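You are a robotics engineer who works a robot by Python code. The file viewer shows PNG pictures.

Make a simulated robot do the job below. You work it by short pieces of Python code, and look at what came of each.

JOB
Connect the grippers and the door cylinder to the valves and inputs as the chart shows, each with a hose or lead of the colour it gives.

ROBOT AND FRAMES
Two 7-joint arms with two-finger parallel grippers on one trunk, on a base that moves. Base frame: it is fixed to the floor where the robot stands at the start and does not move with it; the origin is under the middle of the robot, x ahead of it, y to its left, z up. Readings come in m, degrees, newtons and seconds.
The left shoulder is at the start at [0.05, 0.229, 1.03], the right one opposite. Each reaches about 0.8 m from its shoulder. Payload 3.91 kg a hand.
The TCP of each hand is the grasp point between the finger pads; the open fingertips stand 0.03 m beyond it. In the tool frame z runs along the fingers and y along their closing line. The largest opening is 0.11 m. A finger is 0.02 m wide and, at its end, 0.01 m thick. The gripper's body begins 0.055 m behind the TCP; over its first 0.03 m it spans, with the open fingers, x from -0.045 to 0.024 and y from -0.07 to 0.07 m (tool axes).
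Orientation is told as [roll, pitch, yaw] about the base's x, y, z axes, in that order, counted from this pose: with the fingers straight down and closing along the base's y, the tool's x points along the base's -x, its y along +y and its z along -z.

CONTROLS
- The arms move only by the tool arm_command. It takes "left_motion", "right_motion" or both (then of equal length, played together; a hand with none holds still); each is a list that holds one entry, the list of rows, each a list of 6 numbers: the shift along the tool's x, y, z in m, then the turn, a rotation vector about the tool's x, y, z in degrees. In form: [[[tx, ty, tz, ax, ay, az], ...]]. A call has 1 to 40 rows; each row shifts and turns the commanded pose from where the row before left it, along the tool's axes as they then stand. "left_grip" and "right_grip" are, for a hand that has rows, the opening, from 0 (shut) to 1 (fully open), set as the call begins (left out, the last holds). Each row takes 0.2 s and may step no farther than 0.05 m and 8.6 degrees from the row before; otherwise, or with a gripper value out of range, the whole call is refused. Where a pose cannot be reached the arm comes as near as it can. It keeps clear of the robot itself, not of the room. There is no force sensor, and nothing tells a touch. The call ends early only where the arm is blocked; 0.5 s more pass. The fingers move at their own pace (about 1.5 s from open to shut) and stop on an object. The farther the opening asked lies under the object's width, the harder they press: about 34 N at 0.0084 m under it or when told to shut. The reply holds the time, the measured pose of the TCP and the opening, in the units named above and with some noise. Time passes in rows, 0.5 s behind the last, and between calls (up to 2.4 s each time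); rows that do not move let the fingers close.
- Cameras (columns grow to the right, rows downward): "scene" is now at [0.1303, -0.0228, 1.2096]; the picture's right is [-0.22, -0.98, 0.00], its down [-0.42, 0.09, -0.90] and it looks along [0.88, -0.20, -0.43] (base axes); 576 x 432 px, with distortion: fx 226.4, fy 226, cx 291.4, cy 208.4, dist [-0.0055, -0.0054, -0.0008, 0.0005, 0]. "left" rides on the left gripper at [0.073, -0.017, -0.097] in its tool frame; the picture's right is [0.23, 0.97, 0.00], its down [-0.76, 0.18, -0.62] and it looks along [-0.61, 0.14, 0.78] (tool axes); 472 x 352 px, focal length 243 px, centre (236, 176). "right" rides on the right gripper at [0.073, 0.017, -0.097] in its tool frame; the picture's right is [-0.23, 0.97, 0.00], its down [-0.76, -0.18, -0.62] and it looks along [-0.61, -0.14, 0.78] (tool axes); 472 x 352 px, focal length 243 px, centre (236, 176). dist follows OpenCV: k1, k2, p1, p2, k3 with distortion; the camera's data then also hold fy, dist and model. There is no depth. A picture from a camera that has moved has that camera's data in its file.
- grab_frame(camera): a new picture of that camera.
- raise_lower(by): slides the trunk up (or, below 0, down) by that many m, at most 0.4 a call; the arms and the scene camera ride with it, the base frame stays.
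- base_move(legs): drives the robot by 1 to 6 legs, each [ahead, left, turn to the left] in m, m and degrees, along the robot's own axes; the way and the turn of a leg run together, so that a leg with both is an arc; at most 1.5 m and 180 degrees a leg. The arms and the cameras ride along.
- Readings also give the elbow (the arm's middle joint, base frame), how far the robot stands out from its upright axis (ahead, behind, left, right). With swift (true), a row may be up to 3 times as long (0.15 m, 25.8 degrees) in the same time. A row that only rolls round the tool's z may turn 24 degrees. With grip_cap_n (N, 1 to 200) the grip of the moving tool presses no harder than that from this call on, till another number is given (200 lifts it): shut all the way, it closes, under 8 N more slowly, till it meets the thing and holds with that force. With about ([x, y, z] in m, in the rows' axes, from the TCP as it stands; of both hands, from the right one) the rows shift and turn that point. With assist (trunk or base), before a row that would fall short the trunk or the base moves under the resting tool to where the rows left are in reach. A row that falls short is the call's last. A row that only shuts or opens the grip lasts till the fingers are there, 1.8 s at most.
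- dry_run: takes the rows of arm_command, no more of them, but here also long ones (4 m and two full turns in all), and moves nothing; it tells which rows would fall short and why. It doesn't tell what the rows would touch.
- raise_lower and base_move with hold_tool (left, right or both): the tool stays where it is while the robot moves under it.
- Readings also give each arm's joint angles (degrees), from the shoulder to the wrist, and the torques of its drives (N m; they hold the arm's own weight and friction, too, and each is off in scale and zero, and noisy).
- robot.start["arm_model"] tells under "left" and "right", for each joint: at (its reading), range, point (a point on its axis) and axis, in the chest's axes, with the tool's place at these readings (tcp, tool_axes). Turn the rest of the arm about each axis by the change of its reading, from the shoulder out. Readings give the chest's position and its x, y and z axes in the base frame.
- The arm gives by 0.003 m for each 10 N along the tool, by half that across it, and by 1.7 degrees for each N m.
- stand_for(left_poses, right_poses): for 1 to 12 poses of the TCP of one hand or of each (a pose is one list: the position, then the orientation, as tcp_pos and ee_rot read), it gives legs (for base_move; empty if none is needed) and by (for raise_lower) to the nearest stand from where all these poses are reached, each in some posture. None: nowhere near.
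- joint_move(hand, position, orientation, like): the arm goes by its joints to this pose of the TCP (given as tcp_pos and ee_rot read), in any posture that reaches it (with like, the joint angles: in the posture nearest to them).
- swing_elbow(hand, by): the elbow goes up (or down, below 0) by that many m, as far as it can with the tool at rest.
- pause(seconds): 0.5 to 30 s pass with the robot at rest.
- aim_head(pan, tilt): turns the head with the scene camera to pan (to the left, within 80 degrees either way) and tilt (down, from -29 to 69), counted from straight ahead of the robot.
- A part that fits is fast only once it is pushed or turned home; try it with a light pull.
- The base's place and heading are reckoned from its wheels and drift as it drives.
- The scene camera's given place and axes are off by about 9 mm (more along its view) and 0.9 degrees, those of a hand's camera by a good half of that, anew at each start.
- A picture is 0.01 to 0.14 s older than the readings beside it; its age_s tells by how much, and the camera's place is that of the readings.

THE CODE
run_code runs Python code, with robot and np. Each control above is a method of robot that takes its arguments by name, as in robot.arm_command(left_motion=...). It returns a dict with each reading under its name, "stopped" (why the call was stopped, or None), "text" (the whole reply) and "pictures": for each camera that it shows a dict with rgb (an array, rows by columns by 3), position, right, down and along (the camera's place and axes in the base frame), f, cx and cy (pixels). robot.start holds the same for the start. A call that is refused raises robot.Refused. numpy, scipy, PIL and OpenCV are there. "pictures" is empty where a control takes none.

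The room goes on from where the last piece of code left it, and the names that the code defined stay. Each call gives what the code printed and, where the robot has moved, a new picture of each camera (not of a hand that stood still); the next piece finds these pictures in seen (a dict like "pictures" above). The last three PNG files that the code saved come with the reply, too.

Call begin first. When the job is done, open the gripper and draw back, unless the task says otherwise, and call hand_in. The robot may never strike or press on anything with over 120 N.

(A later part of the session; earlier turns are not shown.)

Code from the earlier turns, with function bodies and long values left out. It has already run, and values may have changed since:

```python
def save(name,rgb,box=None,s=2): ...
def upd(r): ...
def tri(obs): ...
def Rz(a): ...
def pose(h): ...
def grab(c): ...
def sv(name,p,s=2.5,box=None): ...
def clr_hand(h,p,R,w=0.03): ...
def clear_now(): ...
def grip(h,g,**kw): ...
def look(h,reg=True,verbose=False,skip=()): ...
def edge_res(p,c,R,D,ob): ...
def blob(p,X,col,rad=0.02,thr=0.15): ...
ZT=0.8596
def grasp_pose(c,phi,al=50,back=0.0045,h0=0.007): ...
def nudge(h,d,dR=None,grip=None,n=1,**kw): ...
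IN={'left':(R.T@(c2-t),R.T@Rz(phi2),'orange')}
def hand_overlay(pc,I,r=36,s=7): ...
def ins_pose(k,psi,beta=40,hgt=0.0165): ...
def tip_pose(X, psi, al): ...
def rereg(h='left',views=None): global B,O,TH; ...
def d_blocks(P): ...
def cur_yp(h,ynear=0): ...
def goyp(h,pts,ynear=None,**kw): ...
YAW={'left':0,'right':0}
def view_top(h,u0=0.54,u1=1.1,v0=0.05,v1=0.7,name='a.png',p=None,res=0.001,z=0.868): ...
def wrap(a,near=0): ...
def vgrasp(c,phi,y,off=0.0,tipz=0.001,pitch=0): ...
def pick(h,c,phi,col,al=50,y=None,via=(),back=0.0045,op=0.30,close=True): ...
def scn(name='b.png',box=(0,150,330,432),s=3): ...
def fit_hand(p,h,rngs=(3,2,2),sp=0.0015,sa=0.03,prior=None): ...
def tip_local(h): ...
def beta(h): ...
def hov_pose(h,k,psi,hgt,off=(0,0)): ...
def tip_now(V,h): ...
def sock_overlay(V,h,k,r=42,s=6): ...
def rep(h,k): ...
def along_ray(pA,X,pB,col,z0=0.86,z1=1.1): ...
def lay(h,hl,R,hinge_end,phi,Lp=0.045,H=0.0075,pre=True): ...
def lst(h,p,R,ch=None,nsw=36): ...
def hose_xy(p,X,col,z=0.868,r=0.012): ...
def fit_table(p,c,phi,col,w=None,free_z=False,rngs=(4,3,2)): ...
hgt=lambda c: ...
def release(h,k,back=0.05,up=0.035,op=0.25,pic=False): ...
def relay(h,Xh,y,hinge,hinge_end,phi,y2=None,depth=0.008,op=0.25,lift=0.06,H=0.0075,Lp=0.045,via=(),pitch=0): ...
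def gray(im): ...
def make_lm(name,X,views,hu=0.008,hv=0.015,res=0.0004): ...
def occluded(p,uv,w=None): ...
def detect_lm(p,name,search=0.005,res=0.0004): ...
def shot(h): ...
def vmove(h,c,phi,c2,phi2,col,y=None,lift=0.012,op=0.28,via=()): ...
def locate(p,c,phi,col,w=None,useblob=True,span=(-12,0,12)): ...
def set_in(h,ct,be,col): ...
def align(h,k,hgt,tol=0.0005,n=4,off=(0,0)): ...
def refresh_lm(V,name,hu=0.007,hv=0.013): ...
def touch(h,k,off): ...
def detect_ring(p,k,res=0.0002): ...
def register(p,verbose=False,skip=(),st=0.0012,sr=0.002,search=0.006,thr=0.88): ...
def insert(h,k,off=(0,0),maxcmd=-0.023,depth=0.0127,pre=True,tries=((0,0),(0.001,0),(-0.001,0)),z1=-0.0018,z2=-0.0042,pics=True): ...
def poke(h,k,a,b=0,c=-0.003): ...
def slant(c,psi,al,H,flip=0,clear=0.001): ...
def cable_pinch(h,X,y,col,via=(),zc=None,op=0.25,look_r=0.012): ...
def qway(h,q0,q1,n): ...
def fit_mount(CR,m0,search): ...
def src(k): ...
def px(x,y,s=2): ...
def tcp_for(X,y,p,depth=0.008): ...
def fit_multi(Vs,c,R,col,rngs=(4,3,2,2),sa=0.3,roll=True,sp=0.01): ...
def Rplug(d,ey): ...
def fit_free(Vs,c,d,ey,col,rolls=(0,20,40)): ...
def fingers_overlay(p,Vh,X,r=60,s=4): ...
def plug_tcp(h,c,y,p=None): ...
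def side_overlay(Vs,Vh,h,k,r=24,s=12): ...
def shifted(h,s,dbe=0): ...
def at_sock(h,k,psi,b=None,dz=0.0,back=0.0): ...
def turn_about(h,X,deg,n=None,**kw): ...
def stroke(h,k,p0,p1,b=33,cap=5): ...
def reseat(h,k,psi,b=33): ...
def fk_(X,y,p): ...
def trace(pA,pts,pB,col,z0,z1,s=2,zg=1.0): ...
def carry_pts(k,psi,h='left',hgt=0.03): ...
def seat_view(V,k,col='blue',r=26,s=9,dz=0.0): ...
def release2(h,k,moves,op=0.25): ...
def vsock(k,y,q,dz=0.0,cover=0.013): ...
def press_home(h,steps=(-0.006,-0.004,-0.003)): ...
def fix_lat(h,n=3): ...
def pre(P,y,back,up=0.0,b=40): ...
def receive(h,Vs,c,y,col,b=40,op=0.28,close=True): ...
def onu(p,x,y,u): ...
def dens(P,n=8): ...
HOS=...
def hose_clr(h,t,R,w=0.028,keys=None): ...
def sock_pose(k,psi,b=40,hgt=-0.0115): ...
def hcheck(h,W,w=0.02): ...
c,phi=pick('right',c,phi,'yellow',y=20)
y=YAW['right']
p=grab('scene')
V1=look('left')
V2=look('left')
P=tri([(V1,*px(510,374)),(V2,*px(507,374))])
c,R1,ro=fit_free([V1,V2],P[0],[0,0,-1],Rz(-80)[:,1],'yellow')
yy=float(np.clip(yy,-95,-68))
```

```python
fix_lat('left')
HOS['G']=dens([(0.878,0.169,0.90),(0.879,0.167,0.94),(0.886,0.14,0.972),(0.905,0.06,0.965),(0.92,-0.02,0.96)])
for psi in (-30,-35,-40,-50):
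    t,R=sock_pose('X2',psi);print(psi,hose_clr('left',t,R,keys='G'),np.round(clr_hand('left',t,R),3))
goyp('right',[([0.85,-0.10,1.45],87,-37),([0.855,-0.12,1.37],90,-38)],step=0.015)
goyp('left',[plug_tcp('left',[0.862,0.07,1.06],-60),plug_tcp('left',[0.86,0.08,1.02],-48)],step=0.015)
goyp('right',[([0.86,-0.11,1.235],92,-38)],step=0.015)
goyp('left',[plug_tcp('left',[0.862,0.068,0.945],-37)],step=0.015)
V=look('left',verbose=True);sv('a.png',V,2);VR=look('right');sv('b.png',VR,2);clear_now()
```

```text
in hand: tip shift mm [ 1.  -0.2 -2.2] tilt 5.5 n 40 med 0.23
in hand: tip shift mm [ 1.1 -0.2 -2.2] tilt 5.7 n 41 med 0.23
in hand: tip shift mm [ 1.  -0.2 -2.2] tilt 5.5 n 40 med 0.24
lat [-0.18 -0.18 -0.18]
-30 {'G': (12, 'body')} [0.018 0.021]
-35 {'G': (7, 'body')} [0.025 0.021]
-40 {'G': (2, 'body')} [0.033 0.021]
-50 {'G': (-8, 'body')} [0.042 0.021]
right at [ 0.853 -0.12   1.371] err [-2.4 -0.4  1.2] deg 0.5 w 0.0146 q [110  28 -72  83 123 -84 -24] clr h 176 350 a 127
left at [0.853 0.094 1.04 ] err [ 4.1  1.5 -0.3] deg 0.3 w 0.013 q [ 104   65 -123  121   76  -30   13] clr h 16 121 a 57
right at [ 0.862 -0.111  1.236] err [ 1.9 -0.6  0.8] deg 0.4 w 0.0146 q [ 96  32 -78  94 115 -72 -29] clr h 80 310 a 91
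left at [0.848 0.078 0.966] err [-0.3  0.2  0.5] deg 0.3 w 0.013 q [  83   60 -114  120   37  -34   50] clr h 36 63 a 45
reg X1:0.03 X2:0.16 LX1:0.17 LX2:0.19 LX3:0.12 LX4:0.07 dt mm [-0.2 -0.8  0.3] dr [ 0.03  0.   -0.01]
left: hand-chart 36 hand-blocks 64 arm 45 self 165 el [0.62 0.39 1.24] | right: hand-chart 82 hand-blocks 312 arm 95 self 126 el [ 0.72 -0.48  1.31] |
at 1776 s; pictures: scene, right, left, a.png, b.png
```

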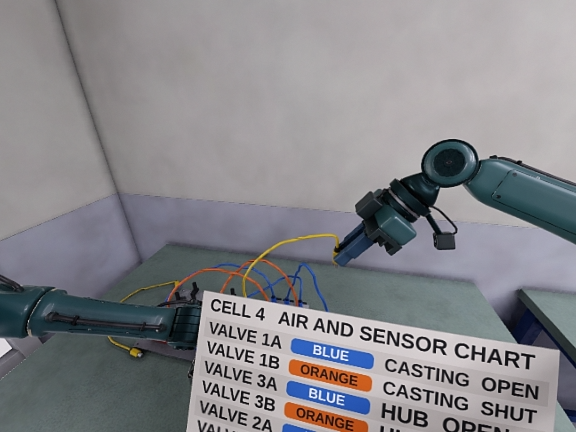

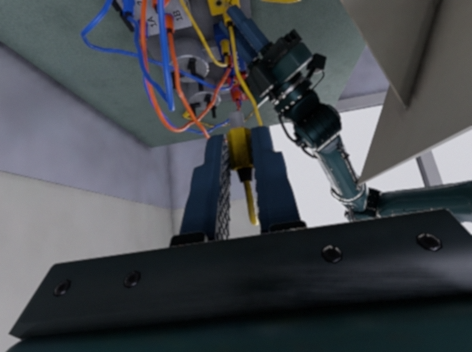

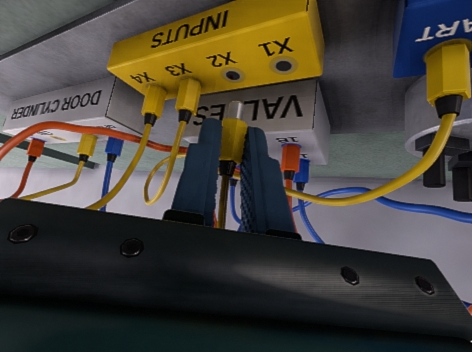

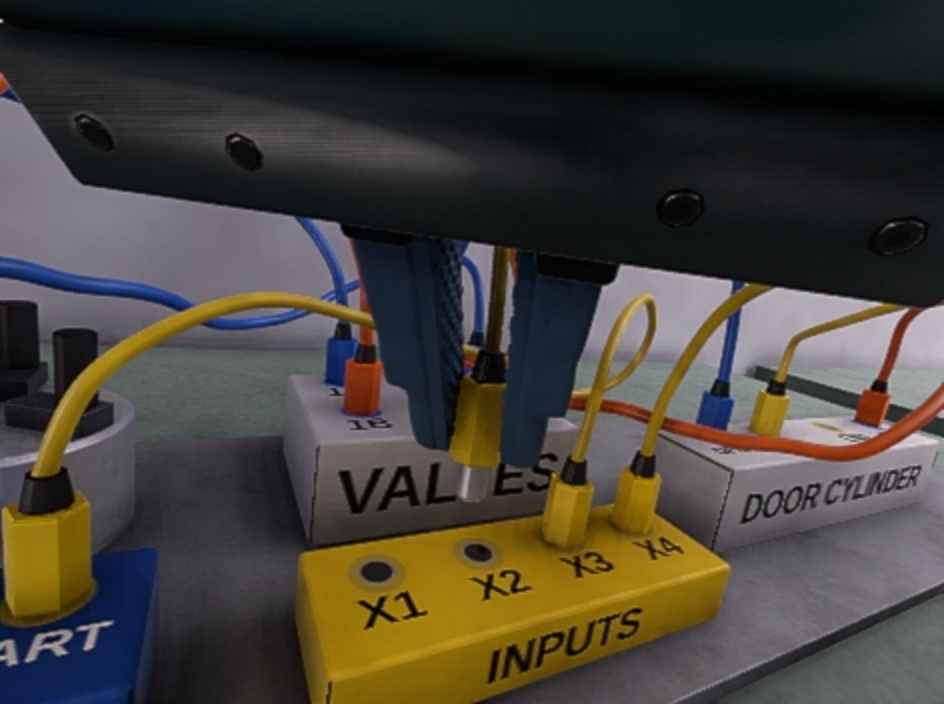

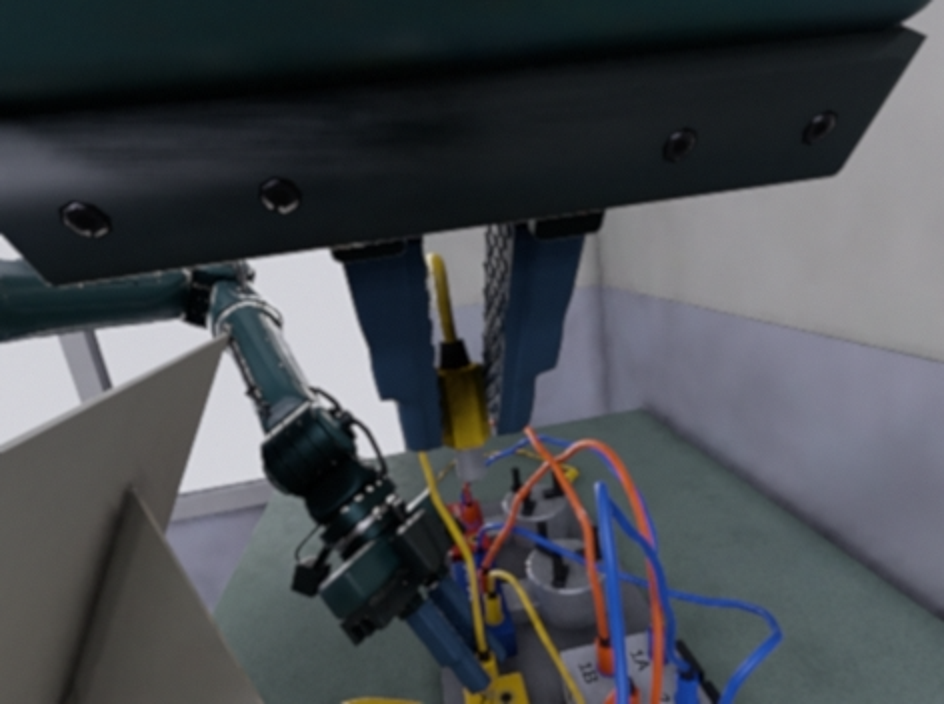

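```python
IN['left']=shifted('left',0,2.5);print(beta('left'))
goyp('right',[([0.86,-0.11,1.222],92,-38)],step=0.015)
t,_,b=carry_pts('X2',-36,hgt=0.010)
goyp('left',[(t,-36,b)],step=0.01)
V=look('left',verbose=True);sv('b.png',V,2);clear_now()
insert('left','X2',pre=False,depth=0.0117,maxcmd=-0.022,tries=((0,0),(0.001,0),(-0.001,0)))
```

```text
42.55985676200596
right at [ 0.859 -0.11   1.221] err [-0.7  0.4 -0.5] deg 0.4 w 0.0146 q [ 94  33 -78  96 113 -70 -29] clr h 71 298 a 87
left at [0.857 0.065 0.944] err [-1.2  0.8 -1. ] deg 0.6 w 0.013 q [  74   57 -110  116   27  -33   58] clr h 27 43 a 51
reg X1:0.27 X2:0.15 LX1:0.42 LX2:0.09 LX3:0.20 LX4:0.15 dt mm [-0.2 -1.2  0.1] dr [ 0.05 -0.01 -0.02]
left: hand-chart 28 hand-blocks 42 arm 50 self 163 el [0.63 0.38 1.22] | right: hand-chart 71 hand-blocks 297 arm 84 self 125 el [ 0.72 -0.48  1.3 ] | 
 al 6 [ 0.7  1.2 -6. ]; al 6 [-0.2  0.8  0.5]; al 6 [-0.2 -0.1 -0.5];
  cmd -4.0 tip [ 0.1 -0.2 -3.1] n 2 tq 8.94
  cmd -9.0 tip [ 0.2 -0.2 -6.5] n 2 tq 7.93
  cmd -17.0 tip [  0.2  -0.4 -11.5] n 2 tq 5.69
  cmd -20.0 tip [  0.3  -0.4 -12.6] n 2 tq 3.36
  cmd -23.0 tip [  0.4  -0.4 -12.7] n 2 tq 2.1
  cmd -9.7 tip [  0.3  -0.4 -12.7] n 2 tq 11.75
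X2 ('yellow', -12.7, -12.7)
at 1783 s; pictures: scene, right, left, b.png, a.png
```

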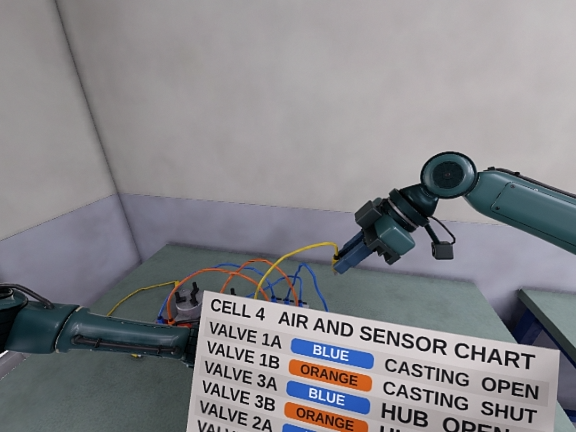

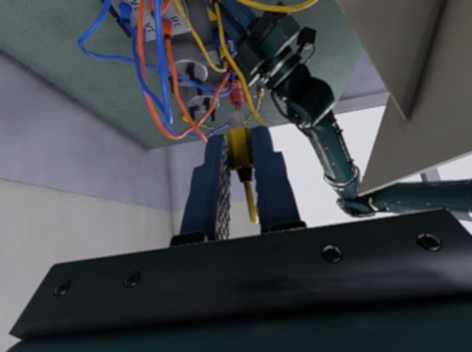

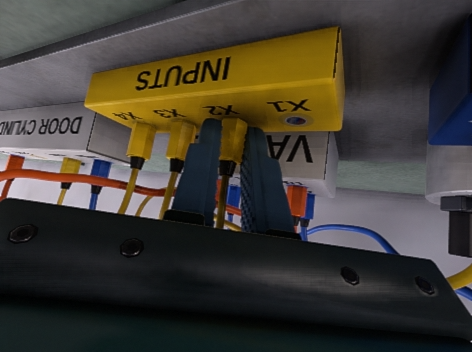

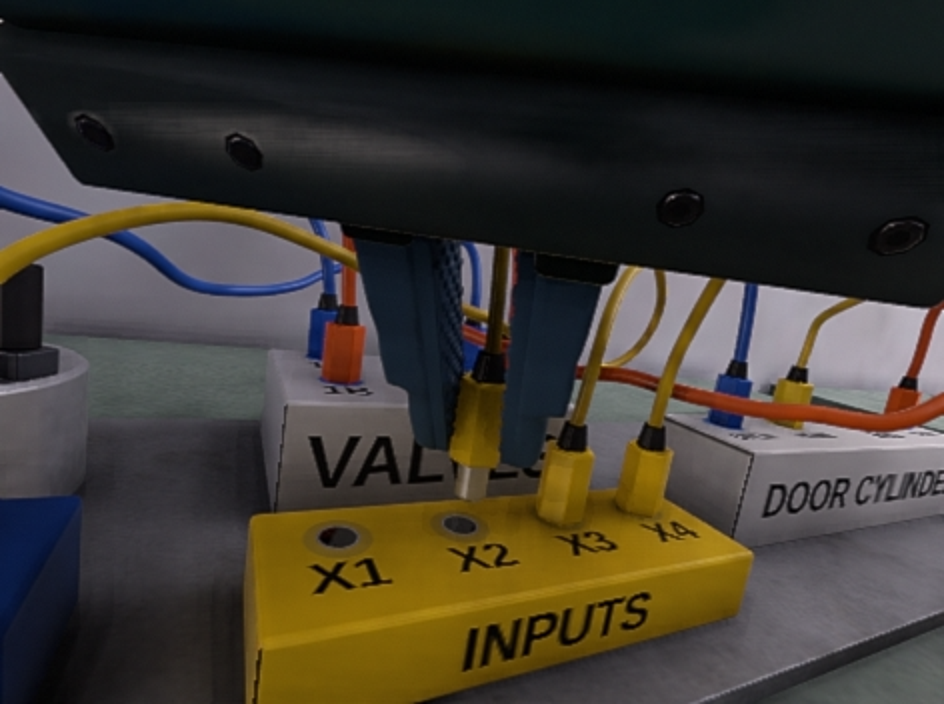

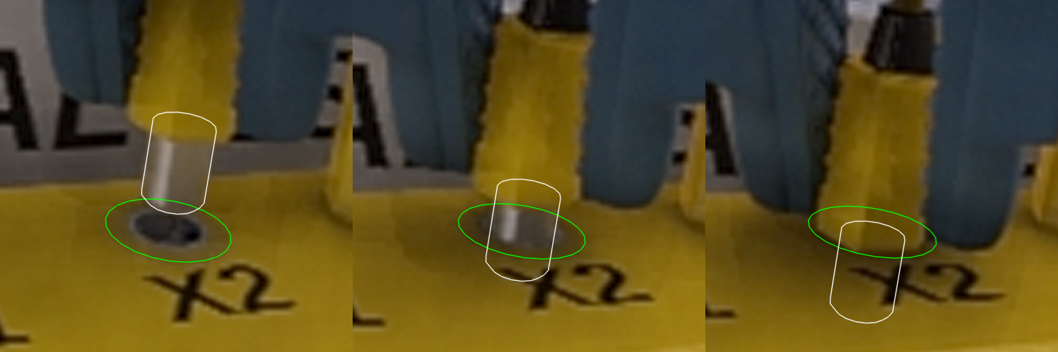

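```python
V=release2('left','X2',[(0.028,0,0.008,0,0),(0.055,0.015,0.025,-3,4)],op=0.25)
save('a.png',np.hstack([seat_view(V,k,'yellow',r=34,s=6) for k in('X2','X3','X4')]),None,1)
goyp('left',[([0.805,0.15,1.02],-42,-32),([0.80,0.21,1.12],-55,-25)],step=0.02)
grip('left',1.0);V=look('left');sv('b.png',V,2)
```

```text
left: hand-chart 51 hand-blocks 44 arm 65 self 172 el [0.59 0.41 1.24] | right: hand-chart 69 hand-blocks 296 arm 85 self 127 el [ 0.72 -0.48  1.3 ] | 
left at [0.801 0.208 1.118] err [ 1.  -1.8 -1.6] deg 0.2 w 0.027 q [ 113   84 -111  120  102  -67  -20] clr h 48 65 a 69
at 1789 s; pictures: scene, left, a.png, b.png
```

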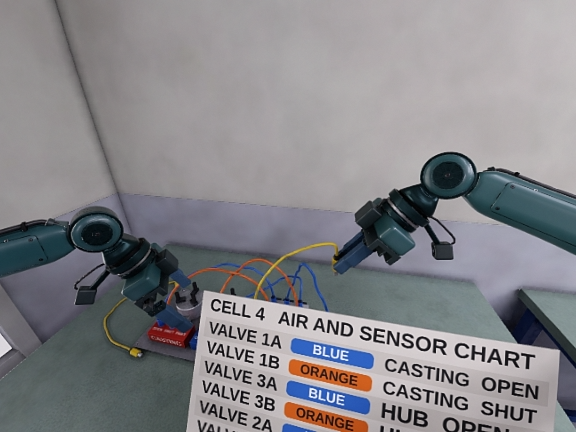

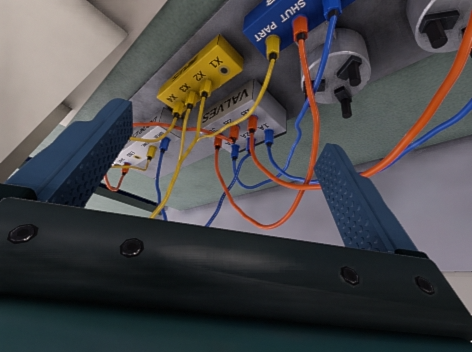

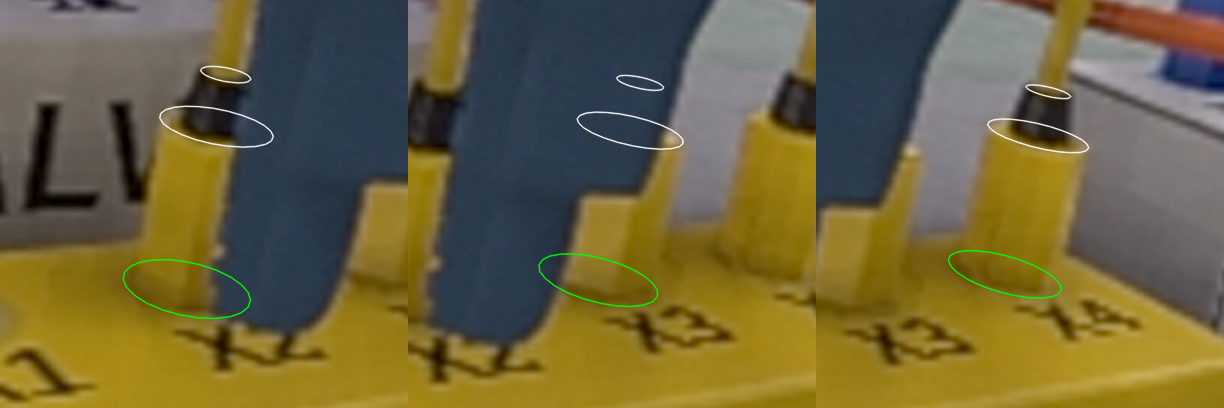

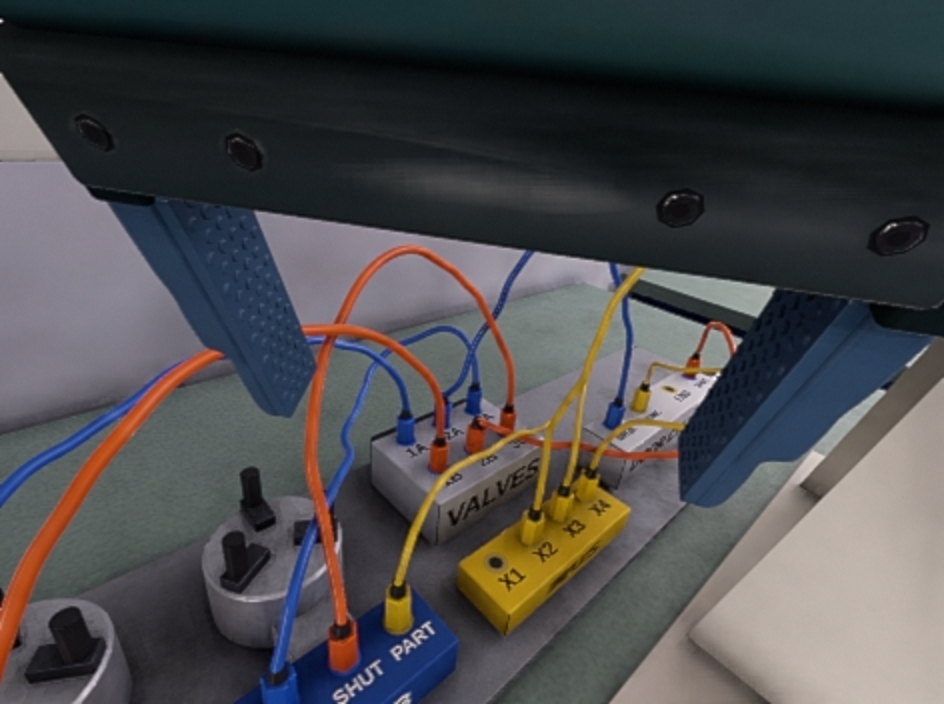

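```python
b=-beta('right');t,_,_=carry_pts('D_END',128,'right',0.014);print(t)
W=[([0.90,-0.18,1.17],105,b),([0.94,-0.225,1.09],120,b),([0.945,-0.24,1.02],126,b),(t+[0.012,-0.002,0.012],128,b),(t,128,b)]
hcheck('right',W,0.016);goyp('right',W,test=True)
goyp('right',W[:2],step=0.012)
r=upd(robot.swing_elbow(hand='right',by=0.05));print(r['stopped']);clear_now()
goyp('right',W[2:3],step=0.012)
V=look('right',verbose=True);sv('a.png',V,2);VL=look('left');sv('b.png',VL,2);clear_now()
```

```text
[ 0.9161 -0.2356  0.971 ]
[ 0.9  -0.18  1.17] {}
[ 0.94  -0.225  1.09 ] {}
[ 0.945 -0.24   1.02 ] {}
[ 0.928 -0.238  0.983] {'F': (7, 'fin')}
[ 0.916 -0.236  0.971] {'F': (-1, 'fin')}
check: rows 13 hand-chart 75 hand-blocks 47 arm 38 self 102 ikerr 0.0 qend [  70.   26.  -82.   53.  116.  -89. -106.]
every row is in reach
right at [ 0.94  -0.226  1.091] err [-0.1 -1.4  0.8] deg 0.5 w 0.0146 q [ 81  28 -78  58 119 -93 -89] clr h 75 166 a 64
None
left: hand-chart 70 hand-blocks 171 arm 157 self 210 el [0.5  0.43 1.29] | right: hand-chart 122 hand-blocks 166 arm 77 self 116 el [ 0.73 -0.46  1.28] | 
right at [ 0.944 -0.239  1.019] err [-1.4  1.3 -0.7] deg 0.6 w 0.0146 q [  83   23 -101   45  134  -88 -110] clr h 127 96 a 41
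reg D_END:0.07 L3A:0.07 L3B:0.56 LD_END:0.64 dt mm [ 1.3 -0.5  0.5] dr [0.04 0.   0.03]
left: hand-chart 70 hand-blocks 170 arm 157 self 210 el [0.5  0.43 1.29] | right: hand-chart 135 hand-blocks 95 arm 38 self 101 el [ 0.74 -0.43  1.23] |
at 1797 s; pictures: scene, right, a.png, b.png
```

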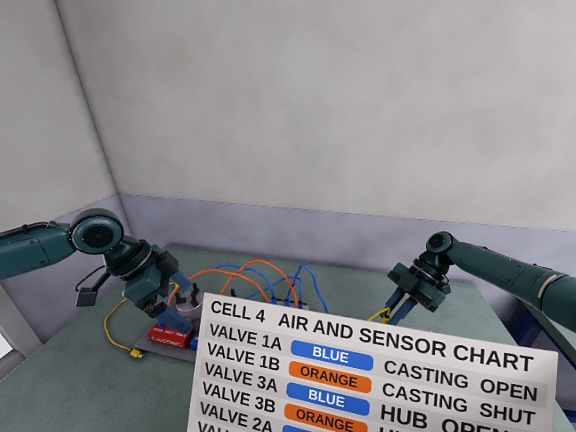

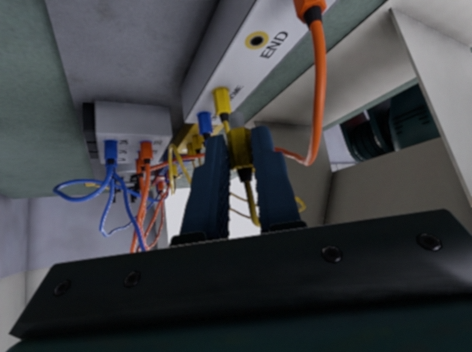

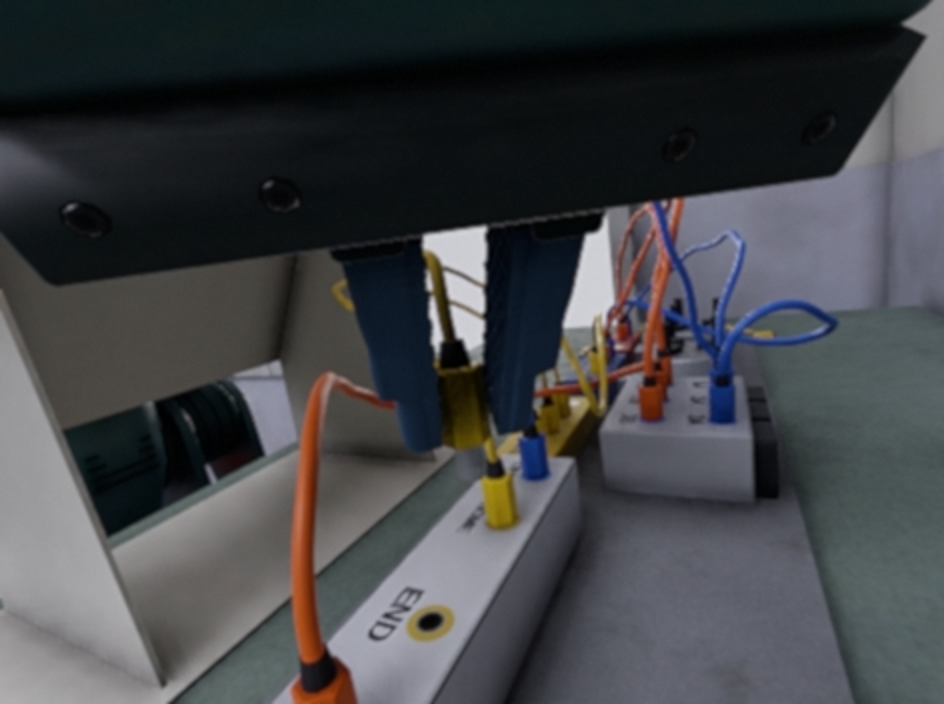

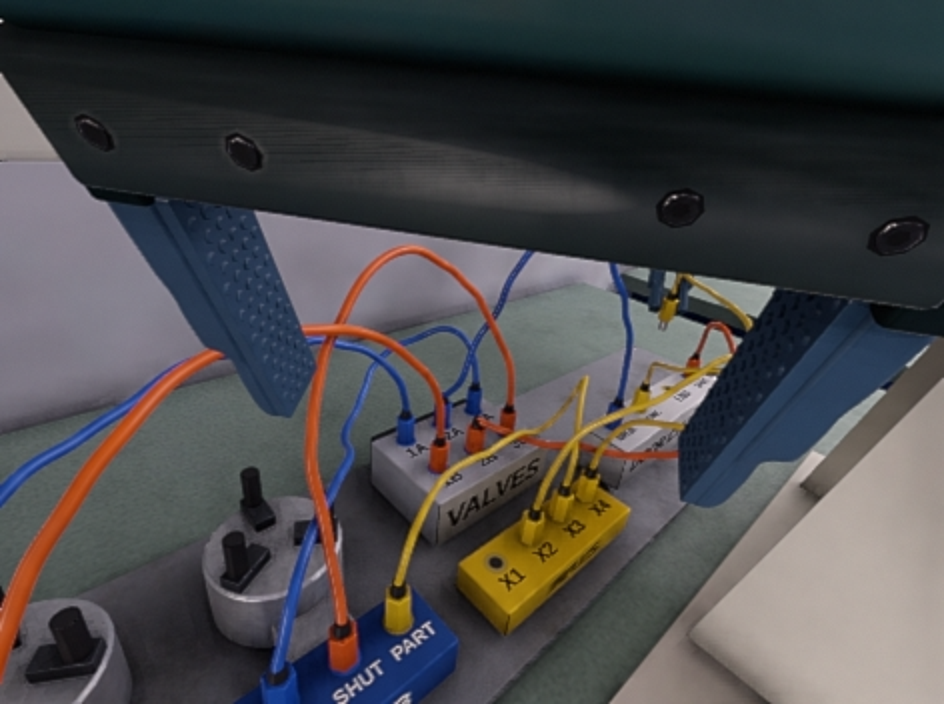

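```python
goyp('right',W[3:],step=0.01)
V=look('right',verbose=True);sv('b.png',V,2);clear_now()
for i in range(2): I,pc=fit_hand(look('right',False),'right')
insert('right','D_END',pre=False,depth=0.011,maxcmd=-0.021,off=tuple((Rz(128)@[-0.0008,0,0])[:2]),tries=((0,0),(-0.001,0),(0.001,0)))
```

```text
right at [ 0.917 -0.237  0.972] err [ 0.6 -1.4  0.7] deg 0.4 w 0.0146 q [  78   26 -102   52  132  -81 -111] clr h 109 47 a 42
reg D_END:0.01 dt mm [ 0.3 -0.4  0.3] dr [-0. -0.  0.]
left: hand-chart 70 hand-blocks 170 arm 157 self 212 el [0.5  0.44 1.29] | right: hand-chart 109 hand-blocks 47 arm 56 self 110 el [ 0.73 -0.45  1.22] | 
in hand: tip shift mm [-1.4  0.6  4.8] tilt 2.5 n 41 med 0.18
in hand: tip shift mm [-0.4  0.7  3.3] tilt 7.5 n 42 med 0.25
 al 1 [ -1.    0.1 -11.3]; al 1 [ 0.4 -1.2  0.2]; al 1 [0.2 0.  0.3];
  cmd -4.0 tip [ 0.6 -1.5  0.3] n 1 tq 12.31
 al 1 [ 0.6 -0.1 -0.4]; al 1 [-0.7  0.2 -0.7]; al 1 [-0.6  0.3  0.4];
  cmd -4.0 tip [ 1.3 -1.1  0.2] n 1 tq 12.41
 al 1 [-1.5  1.3 -0.1]; al 1 [-0.6  0.9 -0.6]; al 1 [-0.7  1.1 -0.4]; al 1 [ 0.1 -0.9  1.1]; al 1 [-0.4  0.6 -0.5];
  cmd -4.0 tip [ 0.6  0.8 -3. ] n 1 tq 13.8
  cmd -9.0 tip [ 0.6  0.8 -6. ] n 1 tq 12.16
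  cmd -17.0 tip [  0.7   1.  -11.6] n 0 tq 9.58
  cmd -20.0 tip [  0.9   1.  -11.9] n 0 tq 7.56
  cmd -8.9 tip [  0.5   0.5 -11.2] n 0 tq 16.97
D_END ('yellow', -11.9, -11.2)
at 1809 s; pictures: scene, right, b.png, a.png
```

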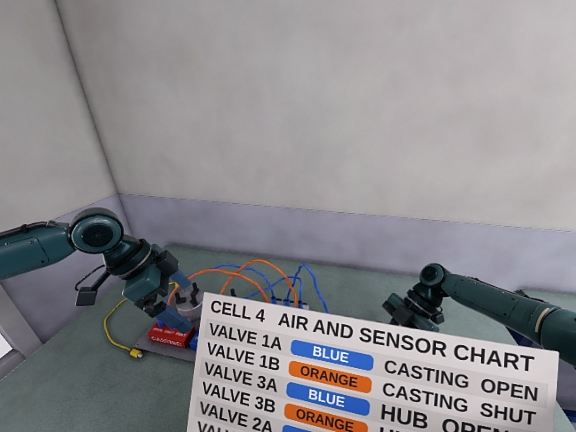

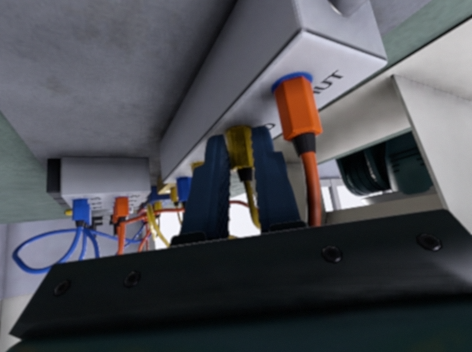

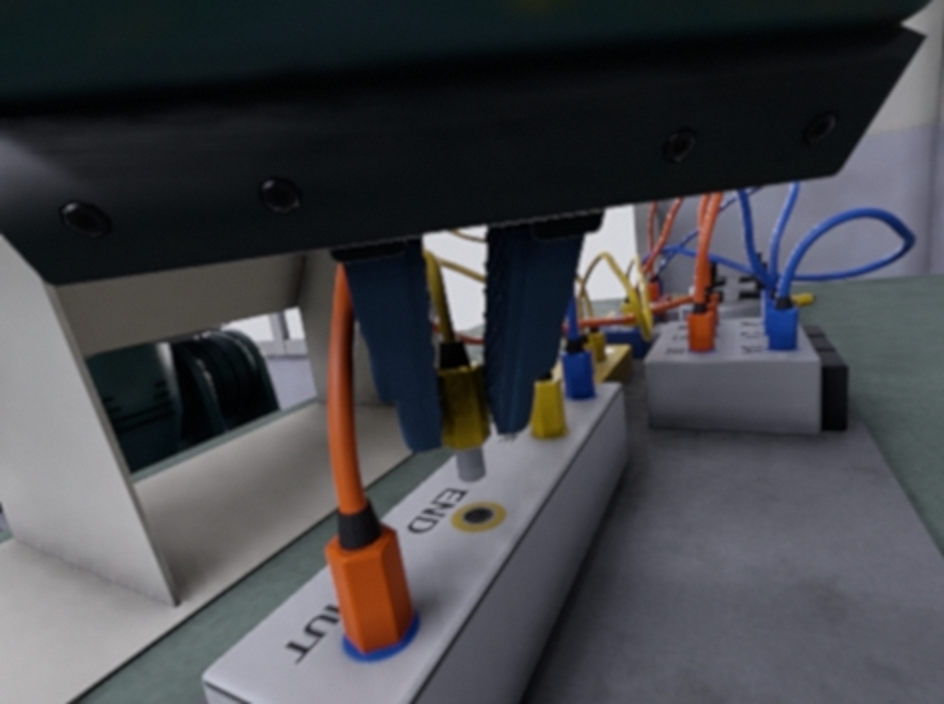

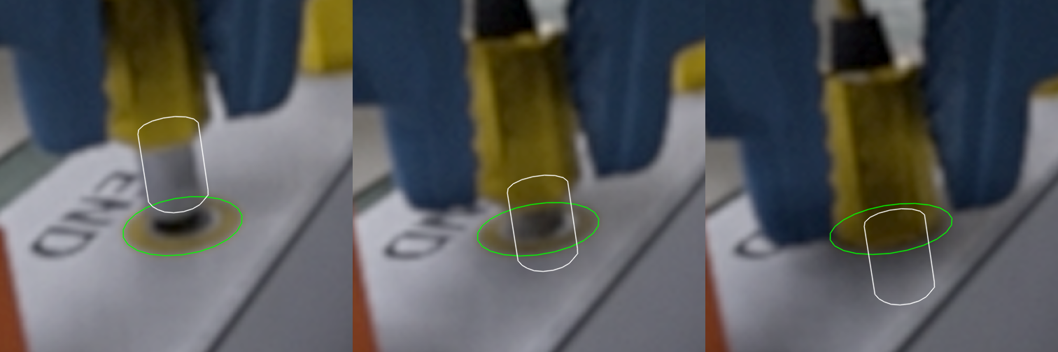

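```python
V=release2('right','D_END',[(0.025,0,0.008,0,0),(0.06,-0.012,0.035,-2,3)],op=0.26)
goyp('right',[([0.975,-0.28,1.04],125,-33)],step=0.02);grip('right',1.0)
V=look('right',verbose=True);sv('b.png',V,2)
save('a.png',np.hstack([seat_view(V,k,'yellow',r=30,s=6) for k in('D_SHUT','D_END','D_HOME','D_OPEN')]),None,1)
```

```text
left: hand-chart 70 hand-blocks 170 arm 156 self 211 el [0.5  0.44 1.28] | right: hand-chart 159 hand-blocks 58 arm 19 self 94 el [ 0.75 -0.41  1.21] | 
right at [ 0.975 -0.279  1.041] err [0.3 0.6 1.2] deg 0.3 w 0.0286 q [  86   21 -100   37  128  -92 -112] clr h 164 90 a 29
reg LD_END:0.04 dt mm [ 0.6 -0.6 -0.1] dr [-0.01  0.01 -0.  ]
at 1816 s; pictures: scene, right, b.png, a.png
```

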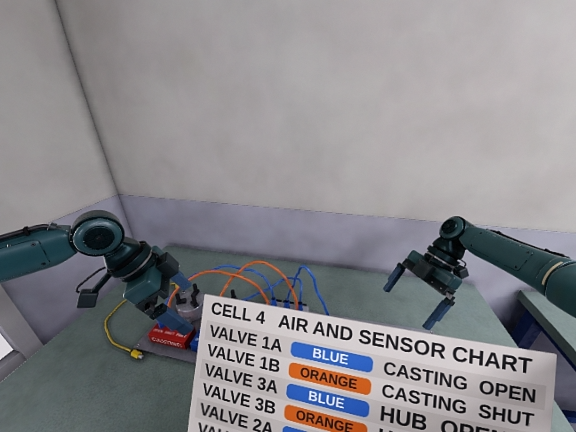

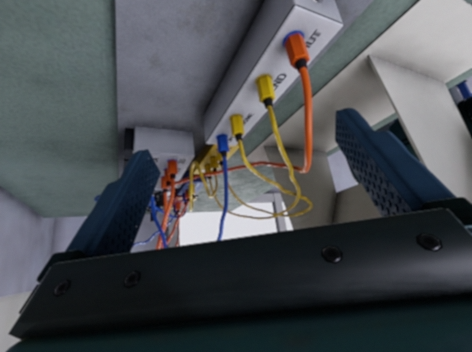

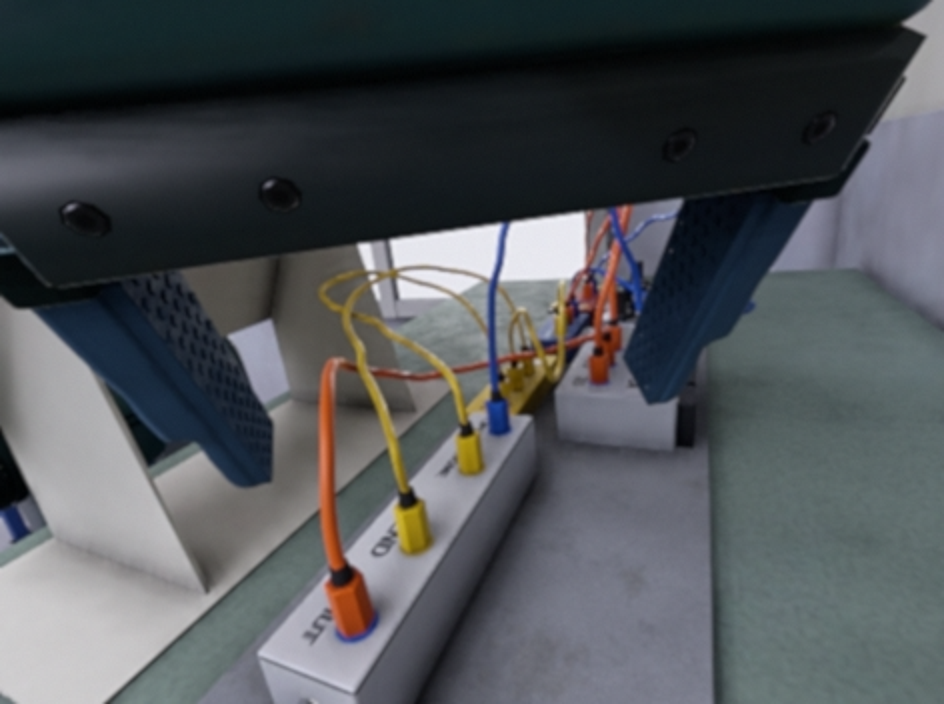

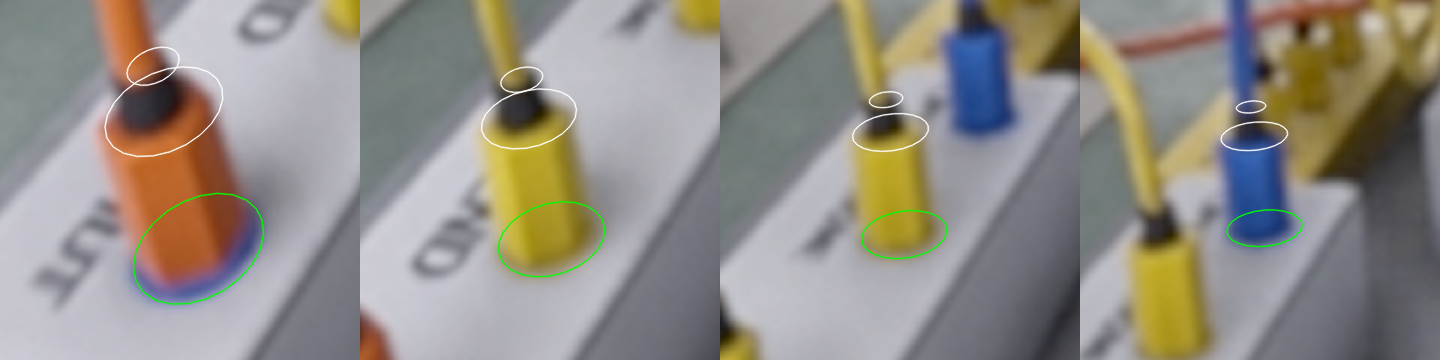

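```python
goyp('right',[([0.94,-0.38,1.20],90,-25)])
goyp('left',[([0.78,0.34,1.12],-60,-10),([0.80,0.46,1.02],-95,0)],grip=0.5)
V=view_top('left',0.66,1.08,0.25,0.68);sv('b.png',V,2)
print(locate(V,[0.806,0.405,0.8671],-100,'yellow'),hose_xy(V,[0.817,0.47],'yellow',z=0.862,r=0.012))
```

```text
right at [ 0.941 -0.38   1.201] err [1.1 0.3 0.7] deg 0.3 w 0.1101 q [ 109   49 -103   71  125  -86  -68] clr h 139 146 a 76
left at [0.8   0.46  1.022] err [0.2 0.3 1.7] deg 0.4 w 0.0553 q [  90   83 -102   82   91  -78  -96] clr h 98 120 a 181
(array([0.8073, 0.4025, 0.8671]), np.float64(-99.43916410782063), (59, 0.13)) [0.8176 0.4699 0.862 ]
at 1820 s; pictures: scene, right, left, a.png, b.png
```

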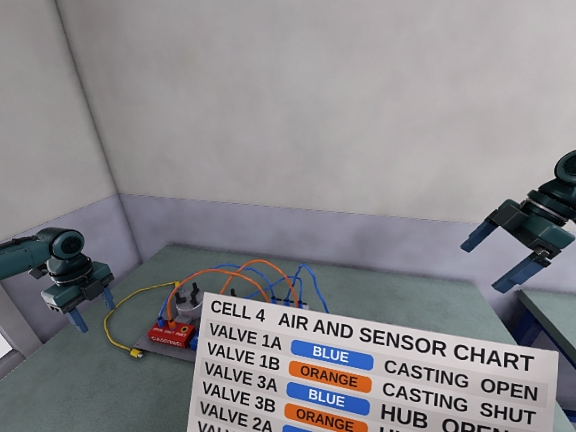

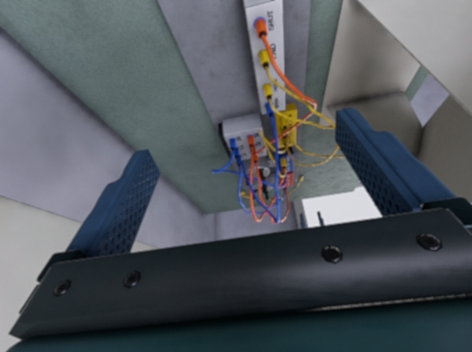

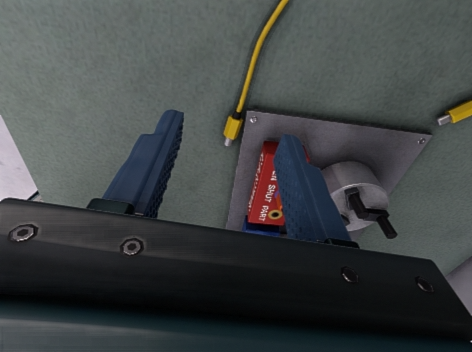

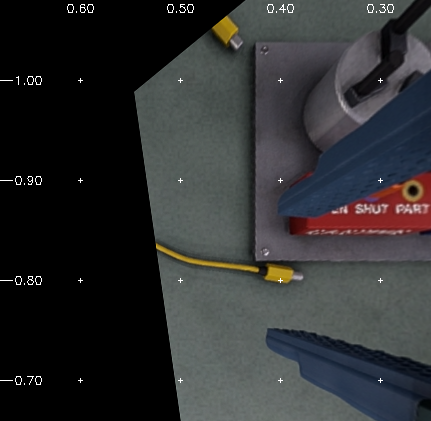

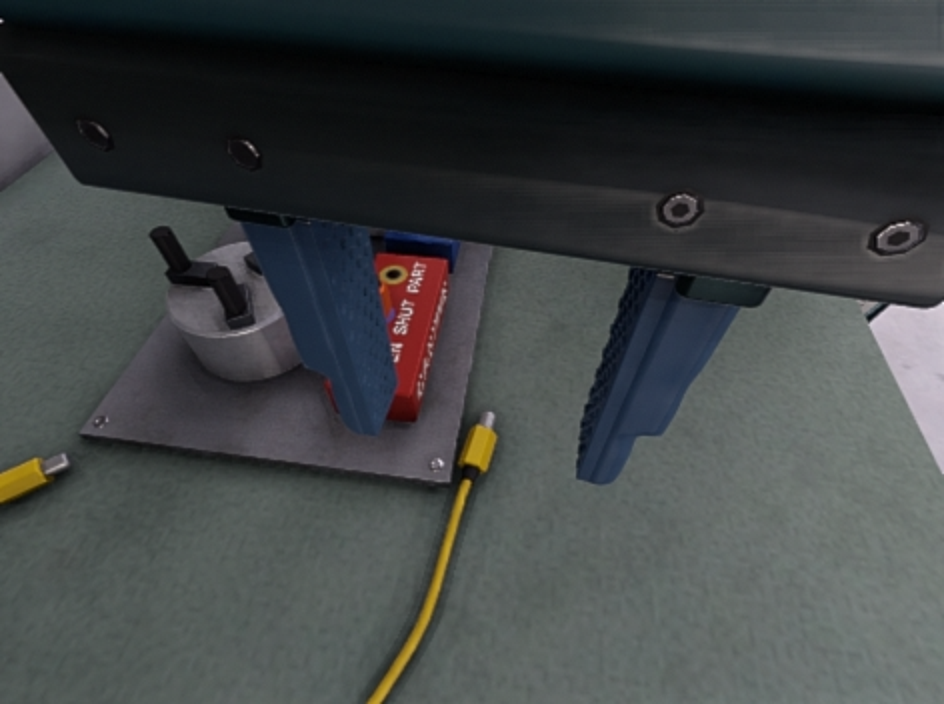

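```python
w=cable_pinch('left',[0.816,0.458],-99,'yellow',zc=ZT+0.0012+0.03)
if 0.002<w<0.007:
    p,R=pose('left')
    goyp('left',[(p+[-0.005,0,0.02],-99,0),([0.73,0.46,0.915],-110,0),([0.68,0.36,0.915],-115,0),([0.665,0.275,0.895],-112,0)],step=0.012)
    grip('left',0.3);p,R=pose('left')
    goyp('left',[(p+[0,0.005,0.06],-110,0),([0.70,0.32,1.08],-50,0),([0.71,0.33,1.10],0,5)],grip=0.3)
    grip('left',0.6);V=view_top('left',0.56,1.08,0.1,0.68);sv('b.png',V,2)
```

```text
cable [0.8167 0.4581 0.8628]
pinch 0.0033
left at [0.666 0.275 0.899] err [ 0.7 -0.2  4.1] deg 0.3 w 0.0033 q [  70   88 -111  125   63  -58  -67] clr h 138 25 a 141
left at [0.71  0.332 1.098] err [ 0.2  1.8 -1.7] deg 0.6 w 0.0335 q [ 83  94 -80 119  94 -96  26] clr h 138 59 a 143
at 1834 s; pictures: scene, left, a.png, b.png
```

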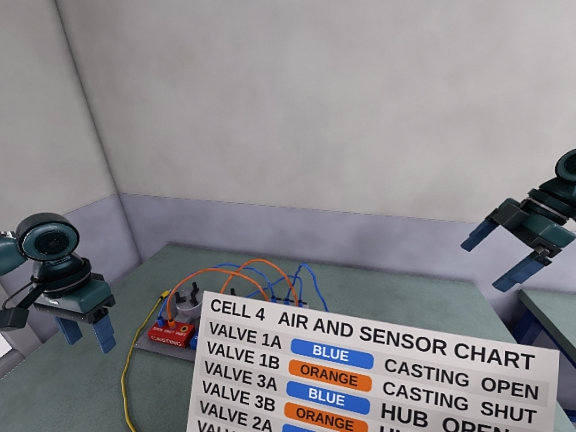

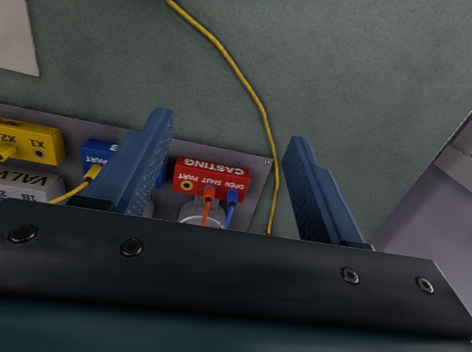

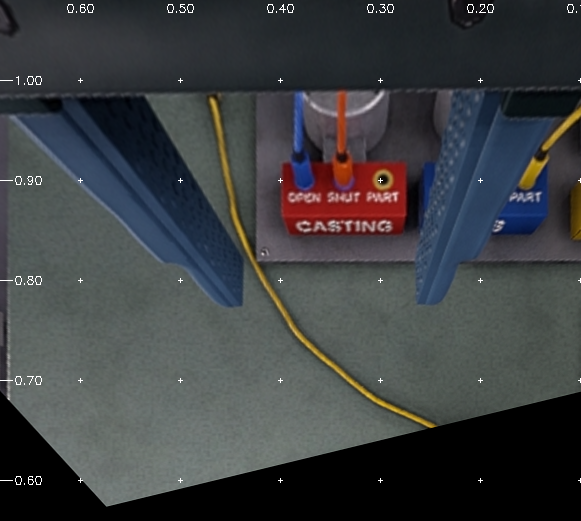

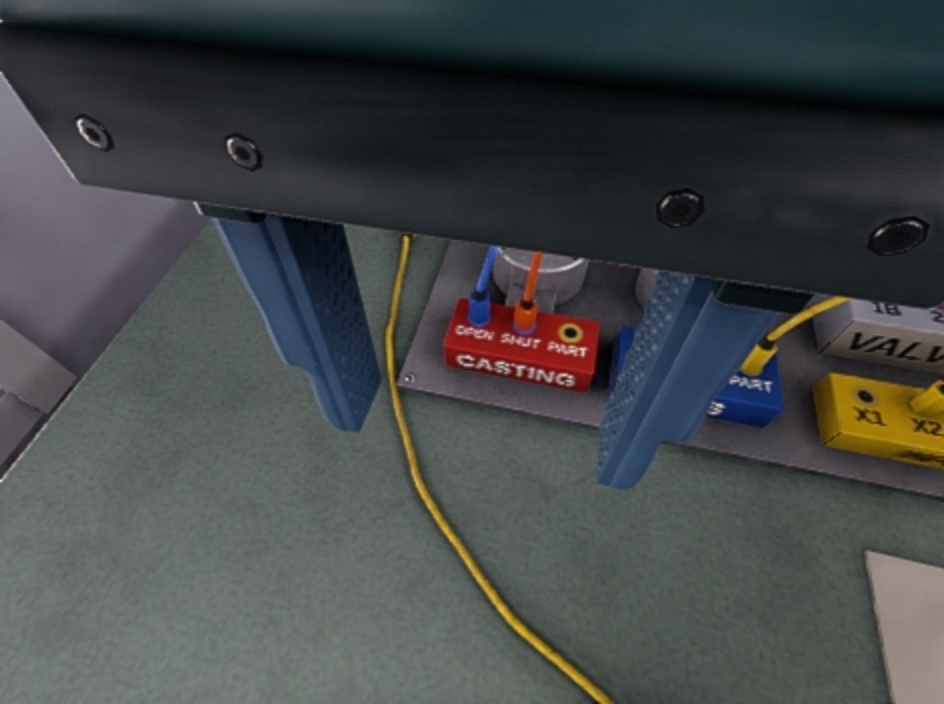

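```python
c,phi=pick('left',[0.645,0.222,0.8671],-112,'yellow',y=68,via=[([0.68,0.29,1.04],40,22)]);print(beta('left'),IN['left'][0])
p,R=pose('left');y=YAW['left']
W1=[(p+[0,0.005,0.05],y,48),([0.67,0.35,1.08],65,12),([0.67,0.47,1.22],62,-25),([0.68,0.52,1.32],60,-36)]
W2=[([0.68,0.52,1.25],60,-36),([0.72,0.42,1.13],42,-36),([0.78,0.32,1.02],10,-40)]
goyp('left',W1+W2,test=True)
```

```text
view1 [0.6415 0.2232 0.8671] -117.1 (96, 0.09)
view2 [0.641  0.2231 0.8671] -117.0 (113, 0.12)
view3 err mm [-0.2  0.1  0.2] (119, 0.14)
width 0.0146
in hand: tip shift mm [ 2.1 -0.6  0.1] tilt 3.0 n 43 med 0.20
40.050914693590606 [-0.0024  0.      0.0279]
check: rows 32 hand-chart 149 hand-blocks 42 arm 136 self 199 ikerr 0.1 qend [ 71.  99. -97. 131.  35. -45.  67.]
every row is in reach
at 1840 s; pictures: scene, left, a.png
```

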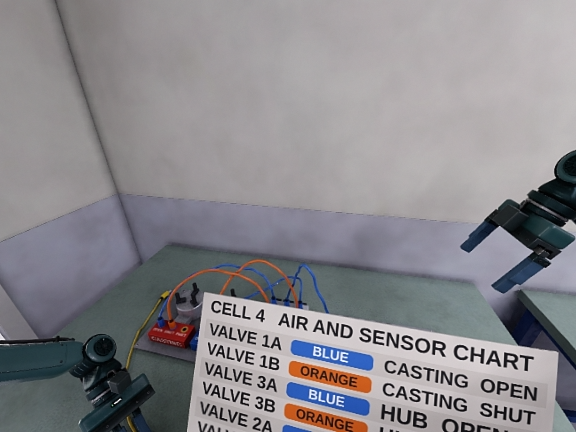

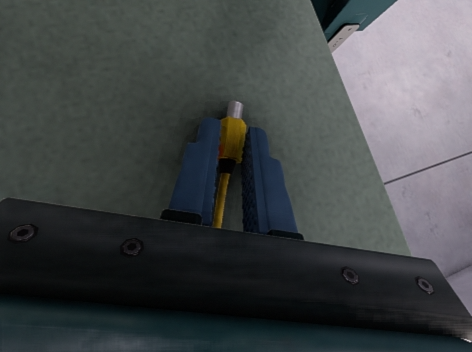

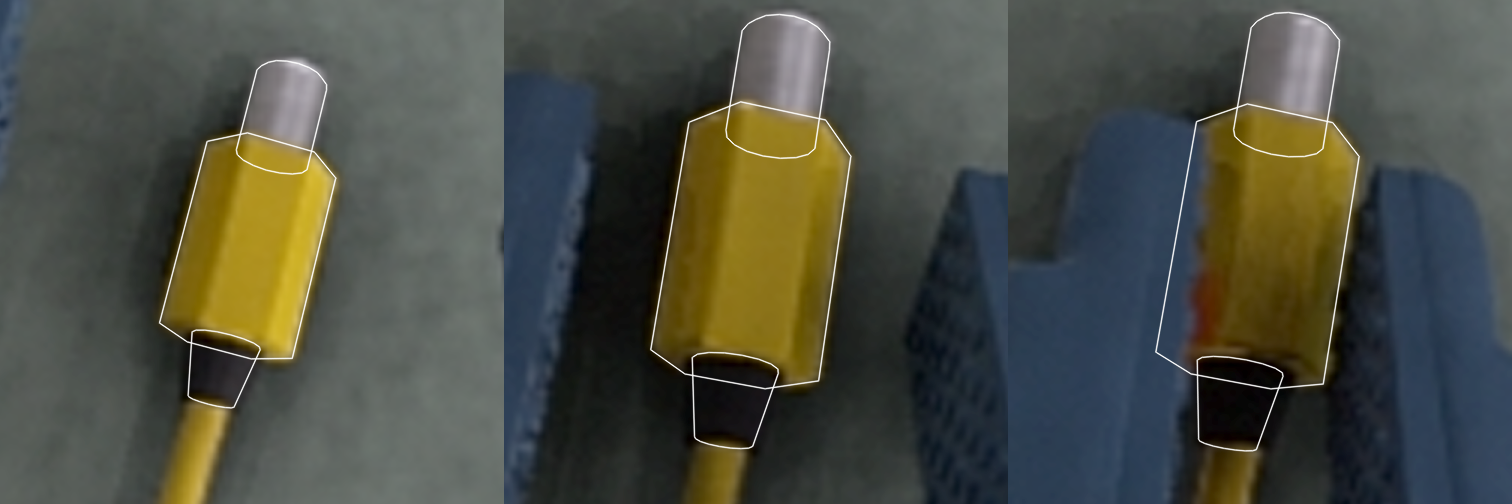

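```python
goyp('left',W1[:1],step=0.014);fix_lat('left')
goyp('left',W1[1:],step=0.012,ang=3)
upd(robot.aim_head(pan=50,tilt=35));upd(robot.pause(seconds=10))
p=grab('scene');save('a.png',p['rgb'],None,2);clear_now()
```

```text
left at [0.651 0.247 0.939] err [-1.  -1.   1.8] deg 0.2 w 0.0146 q [ 59  85 -98 101 130 -70  57] clr h 149 42 a 136
in hand: tip shift mm [ 1.9 -0.6  0.4] tilt 2.6 n 33 med 0.21
in hand: tip shift mm [ 2.1 -0.7 -0. ] tilt 2.5 n 33 med 0.27
in hand: tip shift mm [ 2.2 -0.7 -0.2] tilt 3.4 n 34 med 0.21
lat [-0.62 -0.66 -0.66]
left at [0.678 0.519 1.318] err [-2.1 -0.5 -1.6] deg 0.5 w 0.0146 q [  74  108  -39  107   73 -104   52] clr h 152 93 a 202
left: hand-chart 329 hand-blocks 178 arm 210 self 205 el [0.38 0.43 1.3 ] | right: hand-chart 140 hand-blocks 264 arm 158 self 161 el [ 0.65 -0.55  1.34] |
at 1864 s; pictures: scene, left, a.png
```

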